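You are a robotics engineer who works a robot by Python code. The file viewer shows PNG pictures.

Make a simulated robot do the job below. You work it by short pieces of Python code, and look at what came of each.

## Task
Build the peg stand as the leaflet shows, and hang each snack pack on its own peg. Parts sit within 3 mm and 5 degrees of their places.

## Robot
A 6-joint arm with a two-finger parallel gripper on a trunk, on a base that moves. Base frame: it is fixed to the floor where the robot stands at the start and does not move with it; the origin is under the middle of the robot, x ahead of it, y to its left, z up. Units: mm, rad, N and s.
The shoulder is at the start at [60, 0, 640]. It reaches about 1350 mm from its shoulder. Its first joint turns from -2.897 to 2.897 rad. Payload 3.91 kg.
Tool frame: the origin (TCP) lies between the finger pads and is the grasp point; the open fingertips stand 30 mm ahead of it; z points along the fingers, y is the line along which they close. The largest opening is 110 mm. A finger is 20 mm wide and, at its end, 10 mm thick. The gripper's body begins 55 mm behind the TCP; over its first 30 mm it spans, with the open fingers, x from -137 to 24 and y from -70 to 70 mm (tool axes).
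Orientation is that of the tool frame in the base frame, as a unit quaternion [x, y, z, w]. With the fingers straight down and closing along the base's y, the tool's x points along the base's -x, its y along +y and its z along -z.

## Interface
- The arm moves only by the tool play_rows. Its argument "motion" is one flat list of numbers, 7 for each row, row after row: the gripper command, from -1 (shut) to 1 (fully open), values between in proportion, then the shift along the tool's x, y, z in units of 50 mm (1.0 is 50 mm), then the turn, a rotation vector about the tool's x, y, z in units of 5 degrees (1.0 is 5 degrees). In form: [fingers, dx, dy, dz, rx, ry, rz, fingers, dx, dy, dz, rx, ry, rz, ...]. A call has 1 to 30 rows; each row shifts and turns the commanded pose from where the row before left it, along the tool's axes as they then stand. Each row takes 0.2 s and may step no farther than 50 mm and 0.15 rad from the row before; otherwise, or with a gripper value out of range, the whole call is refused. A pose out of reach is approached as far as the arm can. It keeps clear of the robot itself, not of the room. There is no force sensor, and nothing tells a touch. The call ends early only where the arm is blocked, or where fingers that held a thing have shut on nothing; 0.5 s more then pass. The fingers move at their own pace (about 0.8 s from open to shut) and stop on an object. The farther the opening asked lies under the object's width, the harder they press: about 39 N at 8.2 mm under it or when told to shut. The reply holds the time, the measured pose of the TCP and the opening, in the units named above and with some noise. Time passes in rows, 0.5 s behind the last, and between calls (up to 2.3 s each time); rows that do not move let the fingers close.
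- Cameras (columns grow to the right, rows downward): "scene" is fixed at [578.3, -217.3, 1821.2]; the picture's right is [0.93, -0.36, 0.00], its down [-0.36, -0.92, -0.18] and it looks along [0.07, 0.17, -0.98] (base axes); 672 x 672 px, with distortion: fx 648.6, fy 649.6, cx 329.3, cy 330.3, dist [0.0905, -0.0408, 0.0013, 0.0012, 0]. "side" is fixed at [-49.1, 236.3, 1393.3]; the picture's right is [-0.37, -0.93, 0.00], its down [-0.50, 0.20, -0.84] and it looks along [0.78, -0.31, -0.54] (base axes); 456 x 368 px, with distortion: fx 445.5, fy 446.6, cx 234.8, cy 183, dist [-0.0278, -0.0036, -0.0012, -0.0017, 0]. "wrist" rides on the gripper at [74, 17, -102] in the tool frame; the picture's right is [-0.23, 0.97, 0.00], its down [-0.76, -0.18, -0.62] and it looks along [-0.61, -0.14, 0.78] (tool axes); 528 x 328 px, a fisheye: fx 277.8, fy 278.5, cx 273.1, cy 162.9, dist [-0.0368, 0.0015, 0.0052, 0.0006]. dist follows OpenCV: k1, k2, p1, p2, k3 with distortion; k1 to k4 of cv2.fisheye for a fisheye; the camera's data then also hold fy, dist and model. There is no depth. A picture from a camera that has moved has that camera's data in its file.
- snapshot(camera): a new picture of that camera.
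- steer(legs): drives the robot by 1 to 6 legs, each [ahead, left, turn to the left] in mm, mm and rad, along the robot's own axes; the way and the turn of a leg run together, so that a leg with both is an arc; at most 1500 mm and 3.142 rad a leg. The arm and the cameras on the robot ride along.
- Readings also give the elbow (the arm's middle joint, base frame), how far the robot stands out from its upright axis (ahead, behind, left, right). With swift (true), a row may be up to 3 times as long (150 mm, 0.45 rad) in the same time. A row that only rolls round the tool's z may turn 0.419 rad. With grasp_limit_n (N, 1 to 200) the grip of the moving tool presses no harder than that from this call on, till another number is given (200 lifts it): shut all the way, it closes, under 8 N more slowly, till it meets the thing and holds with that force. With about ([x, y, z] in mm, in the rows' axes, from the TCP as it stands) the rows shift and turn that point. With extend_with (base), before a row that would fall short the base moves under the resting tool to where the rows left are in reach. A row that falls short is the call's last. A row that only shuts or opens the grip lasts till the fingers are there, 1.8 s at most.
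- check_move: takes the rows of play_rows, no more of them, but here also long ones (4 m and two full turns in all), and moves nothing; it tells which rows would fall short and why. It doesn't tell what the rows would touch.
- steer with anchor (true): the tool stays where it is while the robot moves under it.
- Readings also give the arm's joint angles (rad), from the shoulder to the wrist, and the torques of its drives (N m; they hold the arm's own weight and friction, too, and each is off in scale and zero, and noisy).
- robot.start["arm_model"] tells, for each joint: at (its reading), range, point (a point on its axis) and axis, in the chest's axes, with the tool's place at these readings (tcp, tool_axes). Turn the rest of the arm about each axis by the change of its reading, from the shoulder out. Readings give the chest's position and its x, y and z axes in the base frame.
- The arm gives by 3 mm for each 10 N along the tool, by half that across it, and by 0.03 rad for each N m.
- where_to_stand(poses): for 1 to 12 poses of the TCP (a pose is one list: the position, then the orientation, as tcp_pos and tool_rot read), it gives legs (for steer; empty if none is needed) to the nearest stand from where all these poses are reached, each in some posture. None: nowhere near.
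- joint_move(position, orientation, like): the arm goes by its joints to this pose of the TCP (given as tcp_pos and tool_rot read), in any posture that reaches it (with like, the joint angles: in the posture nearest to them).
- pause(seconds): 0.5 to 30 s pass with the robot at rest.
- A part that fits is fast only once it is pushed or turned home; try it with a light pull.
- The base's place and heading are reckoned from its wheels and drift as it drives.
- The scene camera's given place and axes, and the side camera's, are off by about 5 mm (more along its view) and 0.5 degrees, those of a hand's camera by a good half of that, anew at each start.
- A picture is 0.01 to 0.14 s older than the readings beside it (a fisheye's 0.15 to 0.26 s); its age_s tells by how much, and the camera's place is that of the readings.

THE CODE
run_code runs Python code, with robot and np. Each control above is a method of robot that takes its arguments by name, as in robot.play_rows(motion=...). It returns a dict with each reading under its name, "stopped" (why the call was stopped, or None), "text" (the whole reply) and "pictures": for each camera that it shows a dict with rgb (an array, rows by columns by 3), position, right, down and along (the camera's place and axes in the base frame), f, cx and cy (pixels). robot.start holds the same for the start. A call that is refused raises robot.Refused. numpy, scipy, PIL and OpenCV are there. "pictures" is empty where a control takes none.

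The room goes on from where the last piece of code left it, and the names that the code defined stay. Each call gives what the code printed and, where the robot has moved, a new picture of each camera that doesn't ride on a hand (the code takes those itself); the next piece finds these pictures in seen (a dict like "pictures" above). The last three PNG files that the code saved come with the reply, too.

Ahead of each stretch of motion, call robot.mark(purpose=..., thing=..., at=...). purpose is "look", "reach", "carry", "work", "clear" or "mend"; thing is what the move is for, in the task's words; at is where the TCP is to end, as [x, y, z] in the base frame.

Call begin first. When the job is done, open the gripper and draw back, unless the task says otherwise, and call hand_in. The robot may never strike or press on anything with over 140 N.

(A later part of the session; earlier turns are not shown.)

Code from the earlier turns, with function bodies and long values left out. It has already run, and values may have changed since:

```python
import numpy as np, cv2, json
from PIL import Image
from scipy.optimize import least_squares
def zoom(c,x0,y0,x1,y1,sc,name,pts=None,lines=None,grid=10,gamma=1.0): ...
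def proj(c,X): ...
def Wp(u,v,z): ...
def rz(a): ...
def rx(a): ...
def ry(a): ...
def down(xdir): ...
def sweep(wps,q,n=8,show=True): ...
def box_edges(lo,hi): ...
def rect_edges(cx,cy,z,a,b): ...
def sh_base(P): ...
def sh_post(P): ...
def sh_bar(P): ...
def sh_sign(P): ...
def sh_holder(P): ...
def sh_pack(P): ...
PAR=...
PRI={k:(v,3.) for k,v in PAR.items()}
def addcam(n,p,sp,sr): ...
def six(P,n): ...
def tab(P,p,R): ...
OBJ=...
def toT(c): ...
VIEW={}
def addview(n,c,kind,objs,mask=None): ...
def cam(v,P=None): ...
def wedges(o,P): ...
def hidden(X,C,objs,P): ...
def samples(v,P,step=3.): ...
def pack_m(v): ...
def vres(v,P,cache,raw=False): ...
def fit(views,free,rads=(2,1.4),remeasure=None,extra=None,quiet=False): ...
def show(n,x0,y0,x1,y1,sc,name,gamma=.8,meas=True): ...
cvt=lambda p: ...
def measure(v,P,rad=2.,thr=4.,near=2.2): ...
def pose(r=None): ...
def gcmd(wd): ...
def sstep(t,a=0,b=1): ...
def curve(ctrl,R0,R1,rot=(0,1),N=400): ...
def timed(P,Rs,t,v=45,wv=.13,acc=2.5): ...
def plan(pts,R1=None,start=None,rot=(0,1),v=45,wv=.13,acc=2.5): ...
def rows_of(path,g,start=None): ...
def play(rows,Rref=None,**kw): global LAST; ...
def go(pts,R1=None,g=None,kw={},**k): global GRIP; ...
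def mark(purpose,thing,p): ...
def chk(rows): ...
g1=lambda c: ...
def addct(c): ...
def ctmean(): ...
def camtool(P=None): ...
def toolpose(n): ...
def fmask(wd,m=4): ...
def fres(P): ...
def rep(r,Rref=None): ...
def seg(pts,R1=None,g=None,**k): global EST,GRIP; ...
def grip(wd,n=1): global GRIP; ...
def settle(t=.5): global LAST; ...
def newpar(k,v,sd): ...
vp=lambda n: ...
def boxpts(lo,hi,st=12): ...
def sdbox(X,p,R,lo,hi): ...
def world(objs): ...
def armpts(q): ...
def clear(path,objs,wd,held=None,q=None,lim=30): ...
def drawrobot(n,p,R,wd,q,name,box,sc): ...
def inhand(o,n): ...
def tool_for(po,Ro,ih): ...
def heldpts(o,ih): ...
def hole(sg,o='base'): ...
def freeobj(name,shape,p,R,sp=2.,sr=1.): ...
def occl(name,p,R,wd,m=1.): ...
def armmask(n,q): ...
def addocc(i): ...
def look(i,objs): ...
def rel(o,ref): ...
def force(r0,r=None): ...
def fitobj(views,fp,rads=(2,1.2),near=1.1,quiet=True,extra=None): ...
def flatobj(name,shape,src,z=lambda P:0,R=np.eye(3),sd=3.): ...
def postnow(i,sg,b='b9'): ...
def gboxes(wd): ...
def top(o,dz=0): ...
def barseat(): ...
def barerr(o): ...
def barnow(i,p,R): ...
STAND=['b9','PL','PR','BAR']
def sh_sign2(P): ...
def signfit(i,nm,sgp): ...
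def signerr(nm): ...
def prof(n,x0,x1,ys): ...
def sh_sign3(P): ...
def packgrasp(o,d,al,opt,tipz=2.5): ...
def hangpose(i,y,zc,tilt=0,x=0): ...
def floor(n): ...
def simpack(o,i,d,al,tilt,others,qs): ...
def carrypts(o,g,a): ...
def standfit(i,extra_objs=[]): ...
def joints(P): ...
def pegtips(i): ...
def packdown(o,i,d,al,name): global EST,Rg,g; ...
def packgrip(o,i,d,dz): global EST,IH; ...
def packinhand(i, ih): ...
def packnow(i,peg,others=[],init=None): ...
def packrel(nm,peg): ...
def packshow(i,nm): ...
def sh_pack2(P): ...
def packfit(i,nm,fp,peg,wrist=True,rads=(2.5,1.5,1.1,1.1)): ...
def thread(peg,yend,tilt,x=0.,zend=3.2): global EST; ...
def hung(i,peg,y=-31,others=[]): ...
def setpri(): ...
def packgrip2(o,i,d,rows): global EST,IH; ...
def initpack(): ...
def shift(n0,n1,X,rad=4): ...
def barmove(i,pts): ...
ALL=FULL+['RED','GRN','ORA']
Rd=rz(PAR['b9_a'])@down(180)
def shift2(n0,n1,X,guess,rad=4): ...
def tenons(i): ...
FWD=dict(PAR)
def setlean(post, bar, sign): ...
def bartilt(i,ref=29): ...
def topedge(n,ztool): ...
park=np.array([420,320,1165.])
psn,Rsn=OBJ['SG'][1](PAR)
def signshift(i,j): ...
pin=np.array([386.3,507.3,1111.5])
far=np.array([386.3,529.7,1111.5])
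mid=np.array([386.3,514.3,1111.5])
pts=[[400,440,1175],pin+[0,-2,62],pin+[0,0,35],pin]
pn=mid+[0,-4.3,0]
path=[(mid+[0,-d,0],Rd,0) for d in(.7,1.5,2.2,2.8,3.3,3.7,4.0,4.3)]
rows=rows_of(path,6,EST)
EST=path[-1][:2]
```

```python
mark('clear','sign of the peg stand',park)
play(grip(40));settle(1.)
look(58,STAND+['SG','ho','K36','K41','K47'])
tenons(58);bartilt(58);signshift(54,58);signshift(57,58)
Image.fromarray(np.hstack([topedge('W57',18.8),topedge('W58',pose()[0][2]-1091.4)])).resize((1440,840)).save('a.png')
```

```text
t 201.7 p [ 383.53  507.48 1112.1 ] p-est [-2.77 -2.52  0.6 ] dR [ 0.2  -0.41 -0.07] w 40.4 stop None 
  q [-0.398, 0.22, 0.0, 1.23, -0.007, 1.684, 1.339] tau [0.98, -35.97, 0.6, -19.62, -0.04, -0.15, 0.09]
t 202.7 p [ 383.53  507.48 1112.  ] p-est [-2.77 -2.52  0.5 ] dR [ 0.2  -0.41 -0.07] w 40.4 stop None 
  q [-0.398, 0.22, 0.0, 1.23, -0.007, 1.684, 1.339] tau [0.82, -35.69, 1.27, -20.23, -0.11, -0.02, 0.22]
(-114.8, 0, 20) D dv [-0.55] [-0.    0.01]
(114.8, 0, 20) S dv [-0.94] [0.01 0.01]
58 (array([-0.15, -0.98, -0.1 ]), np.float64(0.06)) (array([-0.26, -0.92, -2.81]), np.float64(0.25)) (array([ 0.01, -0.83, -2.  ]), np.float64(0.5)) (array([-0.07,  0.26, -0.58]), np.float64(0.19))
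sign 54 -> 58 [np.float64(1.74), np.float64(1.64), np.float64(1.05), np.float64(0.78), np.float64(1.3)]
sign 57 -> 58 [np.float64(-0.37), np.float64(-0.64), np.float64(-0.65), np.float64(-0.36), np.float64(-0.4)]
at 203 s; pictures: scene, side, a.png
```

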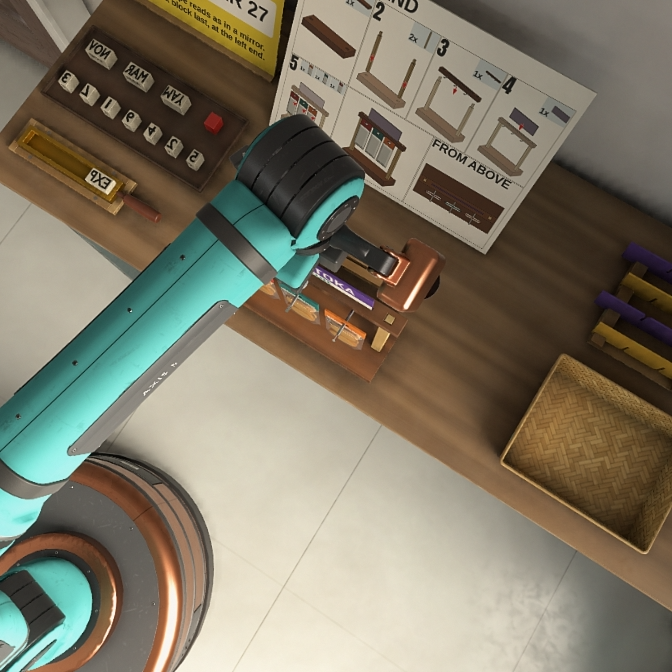

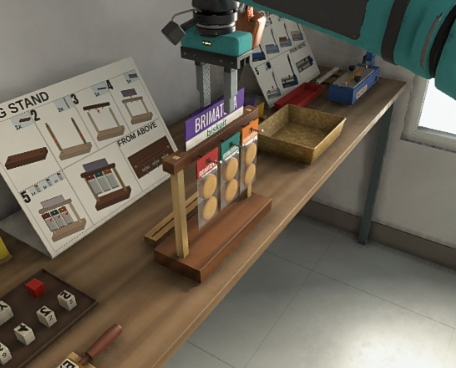

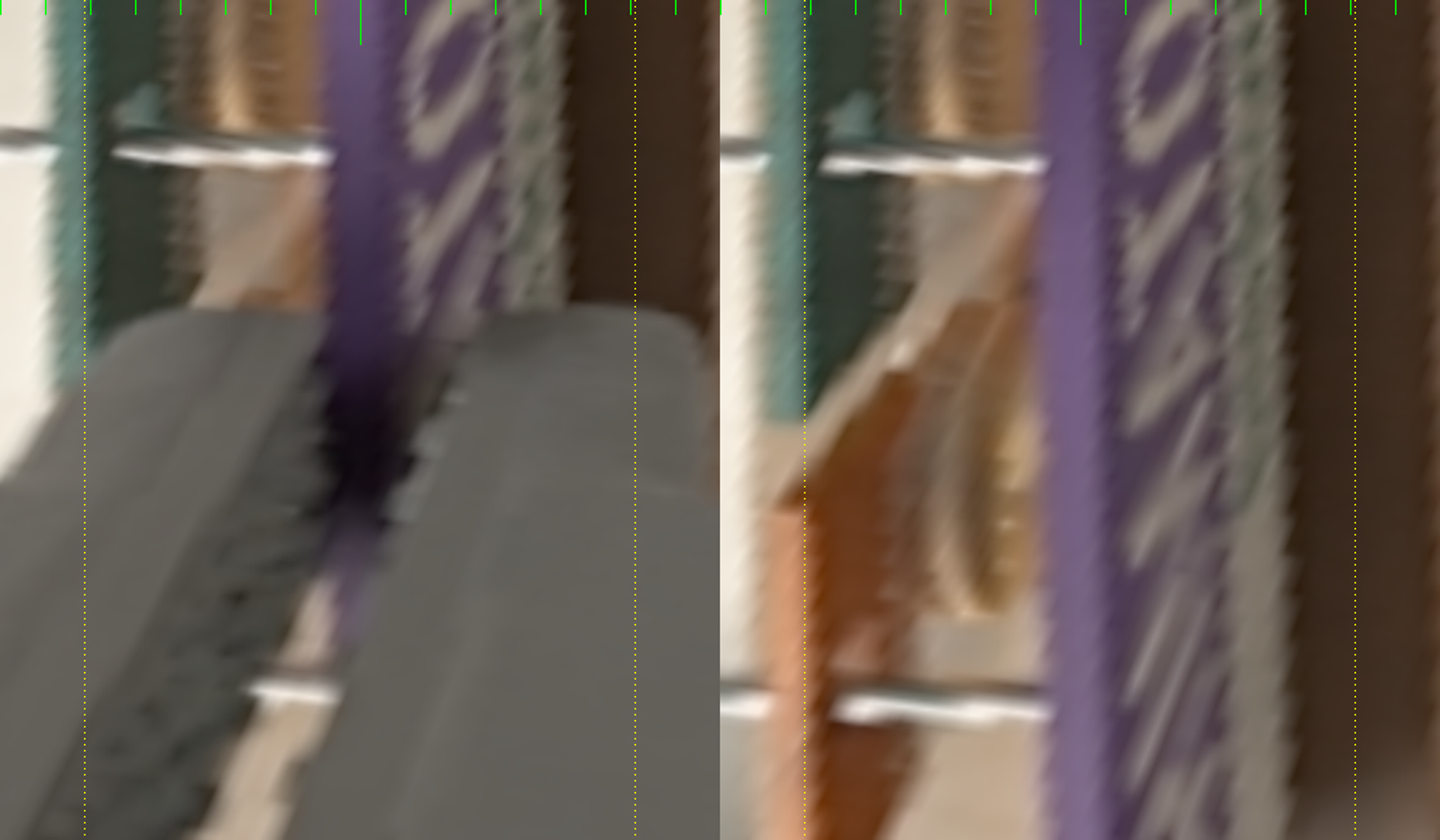

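```python
away=[pn+[0,0,30],pn+[0,-3,66],[400,440,1178],park]
clear(plan(away,start=EST,v=35,acc=3),ALL,70,lim=40)
rows=seg(away,g=lambda t:40+70*float(sstep(np.array(t),.1,.7)),v=35,acc=3);play(rows);settle(8)
look(59,STAND+['SG','ho','K36','K41','K47'])
tenons(59);bartilt(59);signshift(54,59);signshift(58,59)
setlean(0.1,2.1,2.4);PAR['SG.0']=FWD['SG.0'];PAR['SG.2']=FWD['SG.2'];PRI['BAR.3']=(PAR['BAR.3'],.1)
standfit(59,['K36','K41','K47']);standfit(59,['K36','K41','K47']);signerr('SG')
p0,R0=OBJ['b9'][1](PAR);ps_,Rs_=OBJ['SG'][1](PAR);print('sign centre rel. base',R0.T@(ps_+Rs_@[0,0,-31.4]-p0))
show('S59',205,200,420,390,6,'a.png');show('D59',150,60,280,285,6,'b.png')
r_=hung(60,-1,-32,[]);g_=hung(61,0,-32,[r_]);o_=hung(62,1,-32,[g_])
A=np.asarray(robot.start['pictures']['scene']['rgb']);B=np.asarray(VIEW['S59']['c']['rgb']).astype(np.uint8)
A2=np.asarray(robot.start['pictures']['side']['rgb']);B2=np.asarray(VIEW['D59']['c']['rgb']).astype(np.uint8)
Image.fromarray(np.vstack([np.hstack([A,B]),cv2.resize(np.hstack([A2,B2]),(1344,542))])).save('c.png')
```

```text
rows 10 margin 0.21 step 0.07 [-0.25 -0.05  0.    1.45  0.    1.74  1.19] [((29.1, 0.03), ('f-', 'SG0')), ((37.6, 0.03), ('f+', 'SG0')), ((38.1, 0.03), ('F-', 'SG0'))]
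t 205.2 p [ 417.67  318.28 1165.4 ] p-est [-2.33 -1.72  0.4 ] dR [ 0.2  -0.41 -0.07] w 107.4 stop None 
  q [-0.257, -0.058, 0.0, 1.459, -0.005, 1.733, 1.196] tau [1.12, -19.89, 1.05, -20.12, -0.2, 0.09, 0.11]
t 213.2 p [ 417.49  318.04 1165.7 ] p-est [-2.51 -1.96  0.7 ] dR [ 0.2  -0.41 -0.07] w 107.4 stop None 
  q [-0.257, -0.058, 0.0, 1.459, -0.007, 1.735, 1.196] tau [1.06, -19.48, 1.23, -19.75, -0.22, 0.0, 0.09]
(-114.8, 0, 20) D dv [-0.43] [ 0. -0.]
(114.8, 0, 20) S dv [-1.] [-0. -0.]
59 (array([-0.15, -1.02, -0.07]), np.float64(0.06)) (array([-0.28, -1.05, -2.82]), np.float64(0.29)) (array([ 0.45,  1.47, -2.38]), np.float64(2.28)) (array([-0.19,  0.18, -0.73]), np.float64(0.34))
sign 54 -> 59 [np.float64(1.41), np.float64(1.13), np.float64(1.0), np.float64(0.76), np.float64(1.25)]
sign 58 -> 59 [np.float64(-0.53), np.float64(-0.53), np.float64(-0.04), np.float64(-0.05), np.float64(-0.05)]
base [np.float64(384.31), np.float64(511.79), np.float64(-0.46)]
PL [-114.67    0.14    8.99] [ 0.05 -0.04  0.56]
PR [114.95  -0.16   8.76] [ 0.14  0.11 -0.26]
BAR [  0.14  -0.17 218.24] [ 2.19 -0.01 -0.14]
SG [  0.29  -3.59 291.15] [ 2.78  0.17 -0.  ]
base [np.float64(384.31), np.float64(511.79), np.float64(-0.46)]
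PL [-114.68    0.13    8.99] [ 0.04 -0.04  0.55]
PR [115.    -0.16   8.56] [ 0.15  0.08 -0.24]
BAR [  0.14  -0.16 218.19] [ 2.19  0.02 -0.14]
SG [  0.29  -3.59 291.15] [ 2.78  0.17 -0.  ]
[array([-0.04, -0.21, -8.84]), array([-0.04,  0.22, -9.33])] [0.58 0.16 0.14] 62.8 180.4299210311314
sign centre rel. base [  0.2   -2.07 259.79]
K60 hole rel. peg [ -1.2  -30.9    0.72] rot [ 1.15  0.38 -0.08]
K61 hole rel. peg [ -0.05 -31.2    0.81] rot [ 1.17  0.53 -0.54]
K62 hole rel. peg [ -0.01 -31.11   0.83] rot [ 1.26  0.62 -0.11]
at 213 s; pictures: scene, side, a.png, b.png, c.png
```

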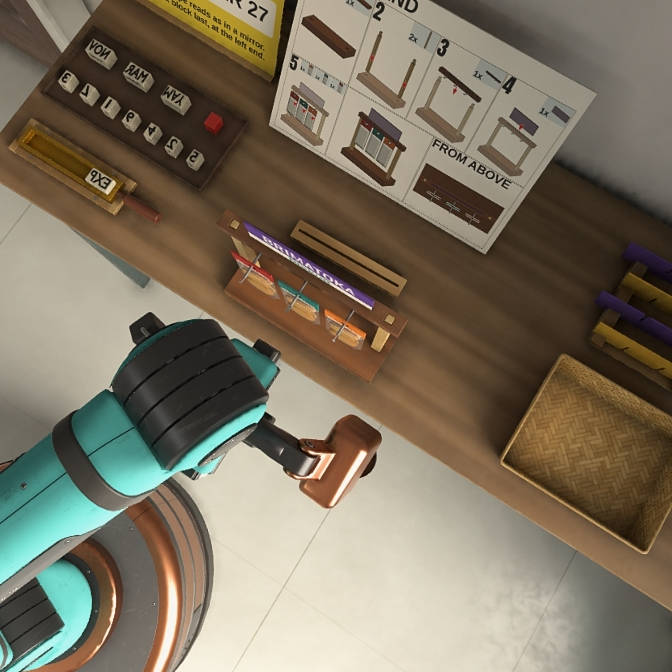

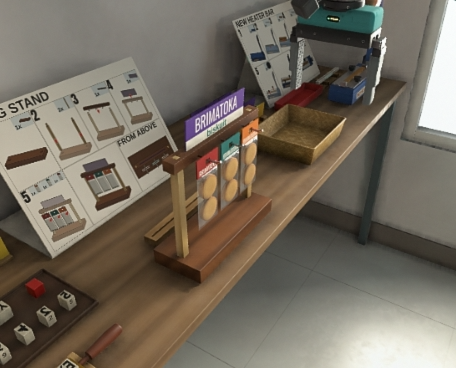

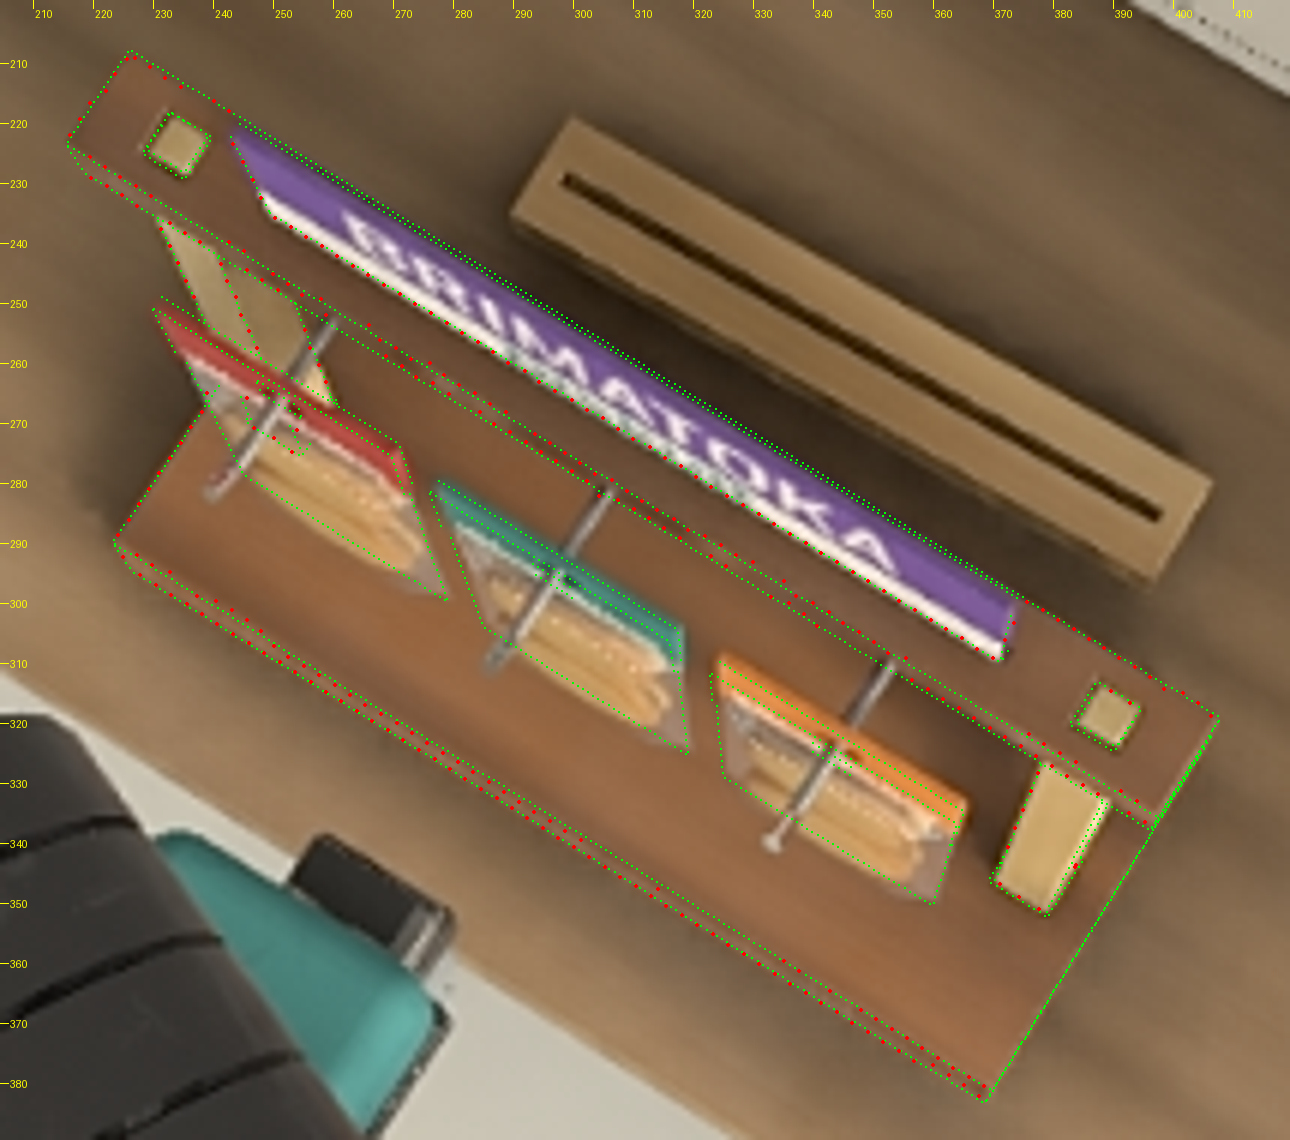

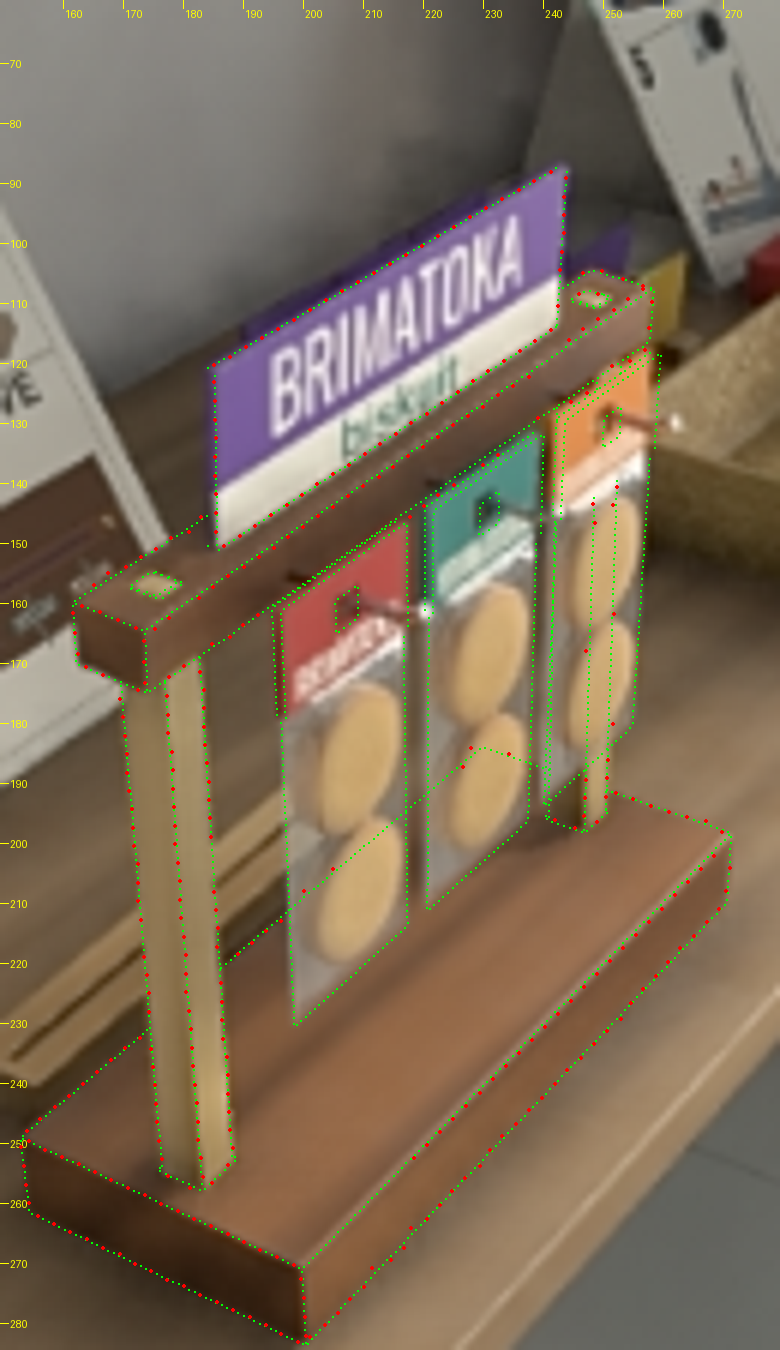

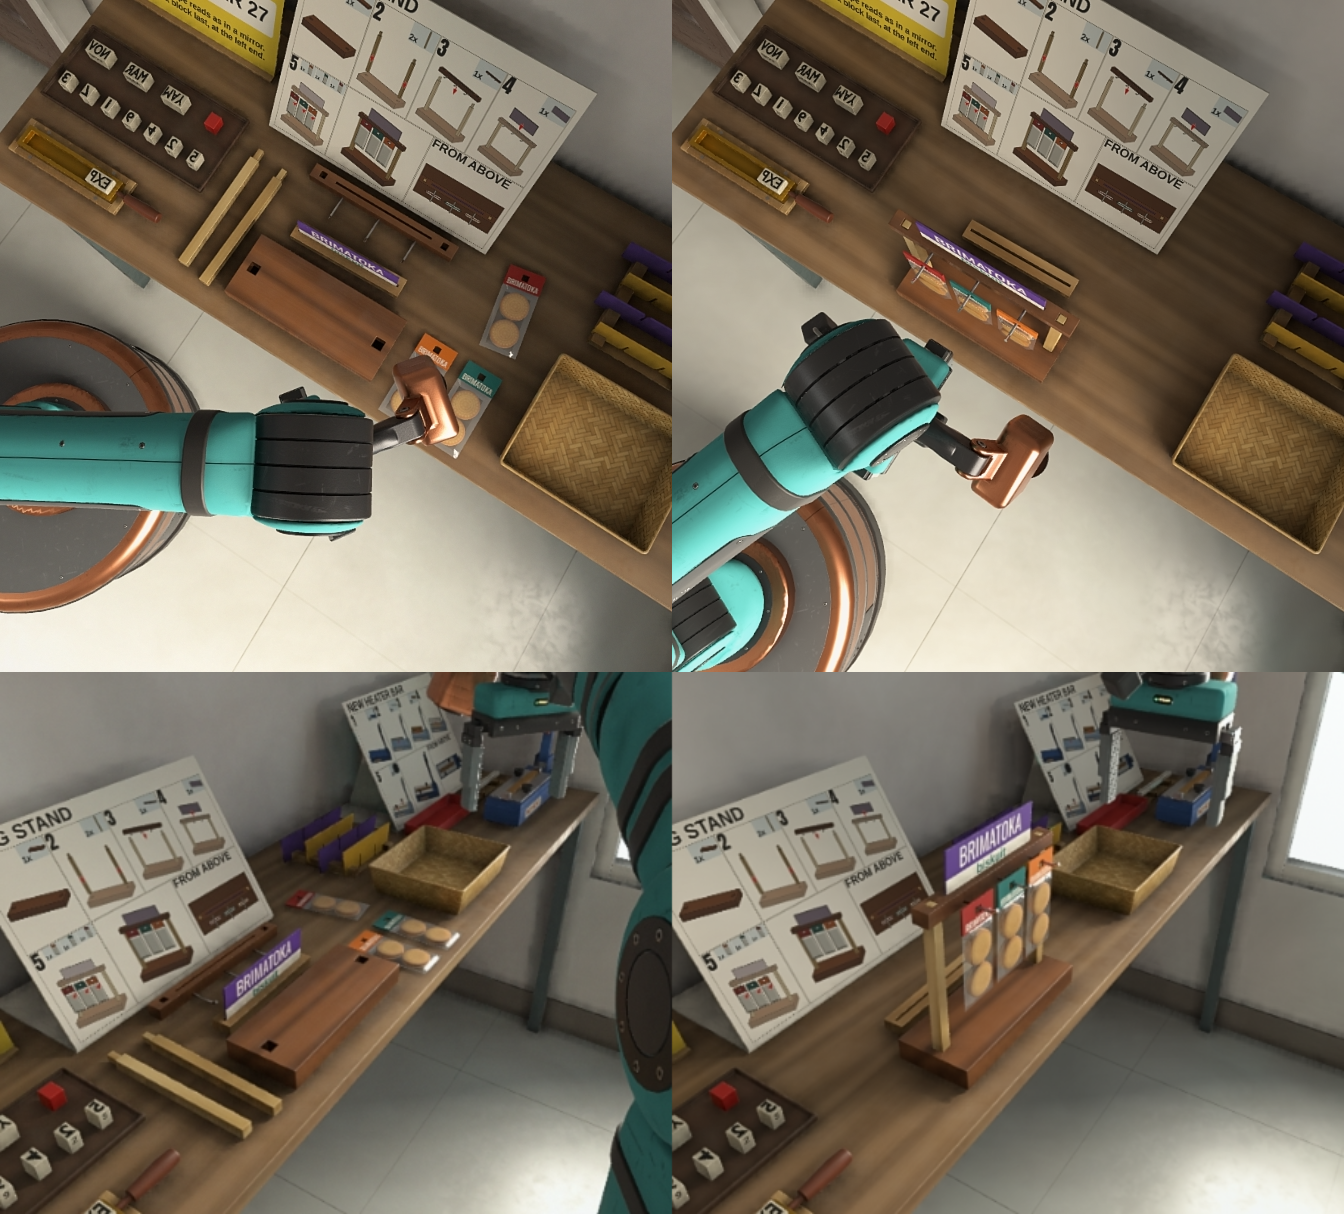

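Request:
hand_in()

```text
Handed in.
```

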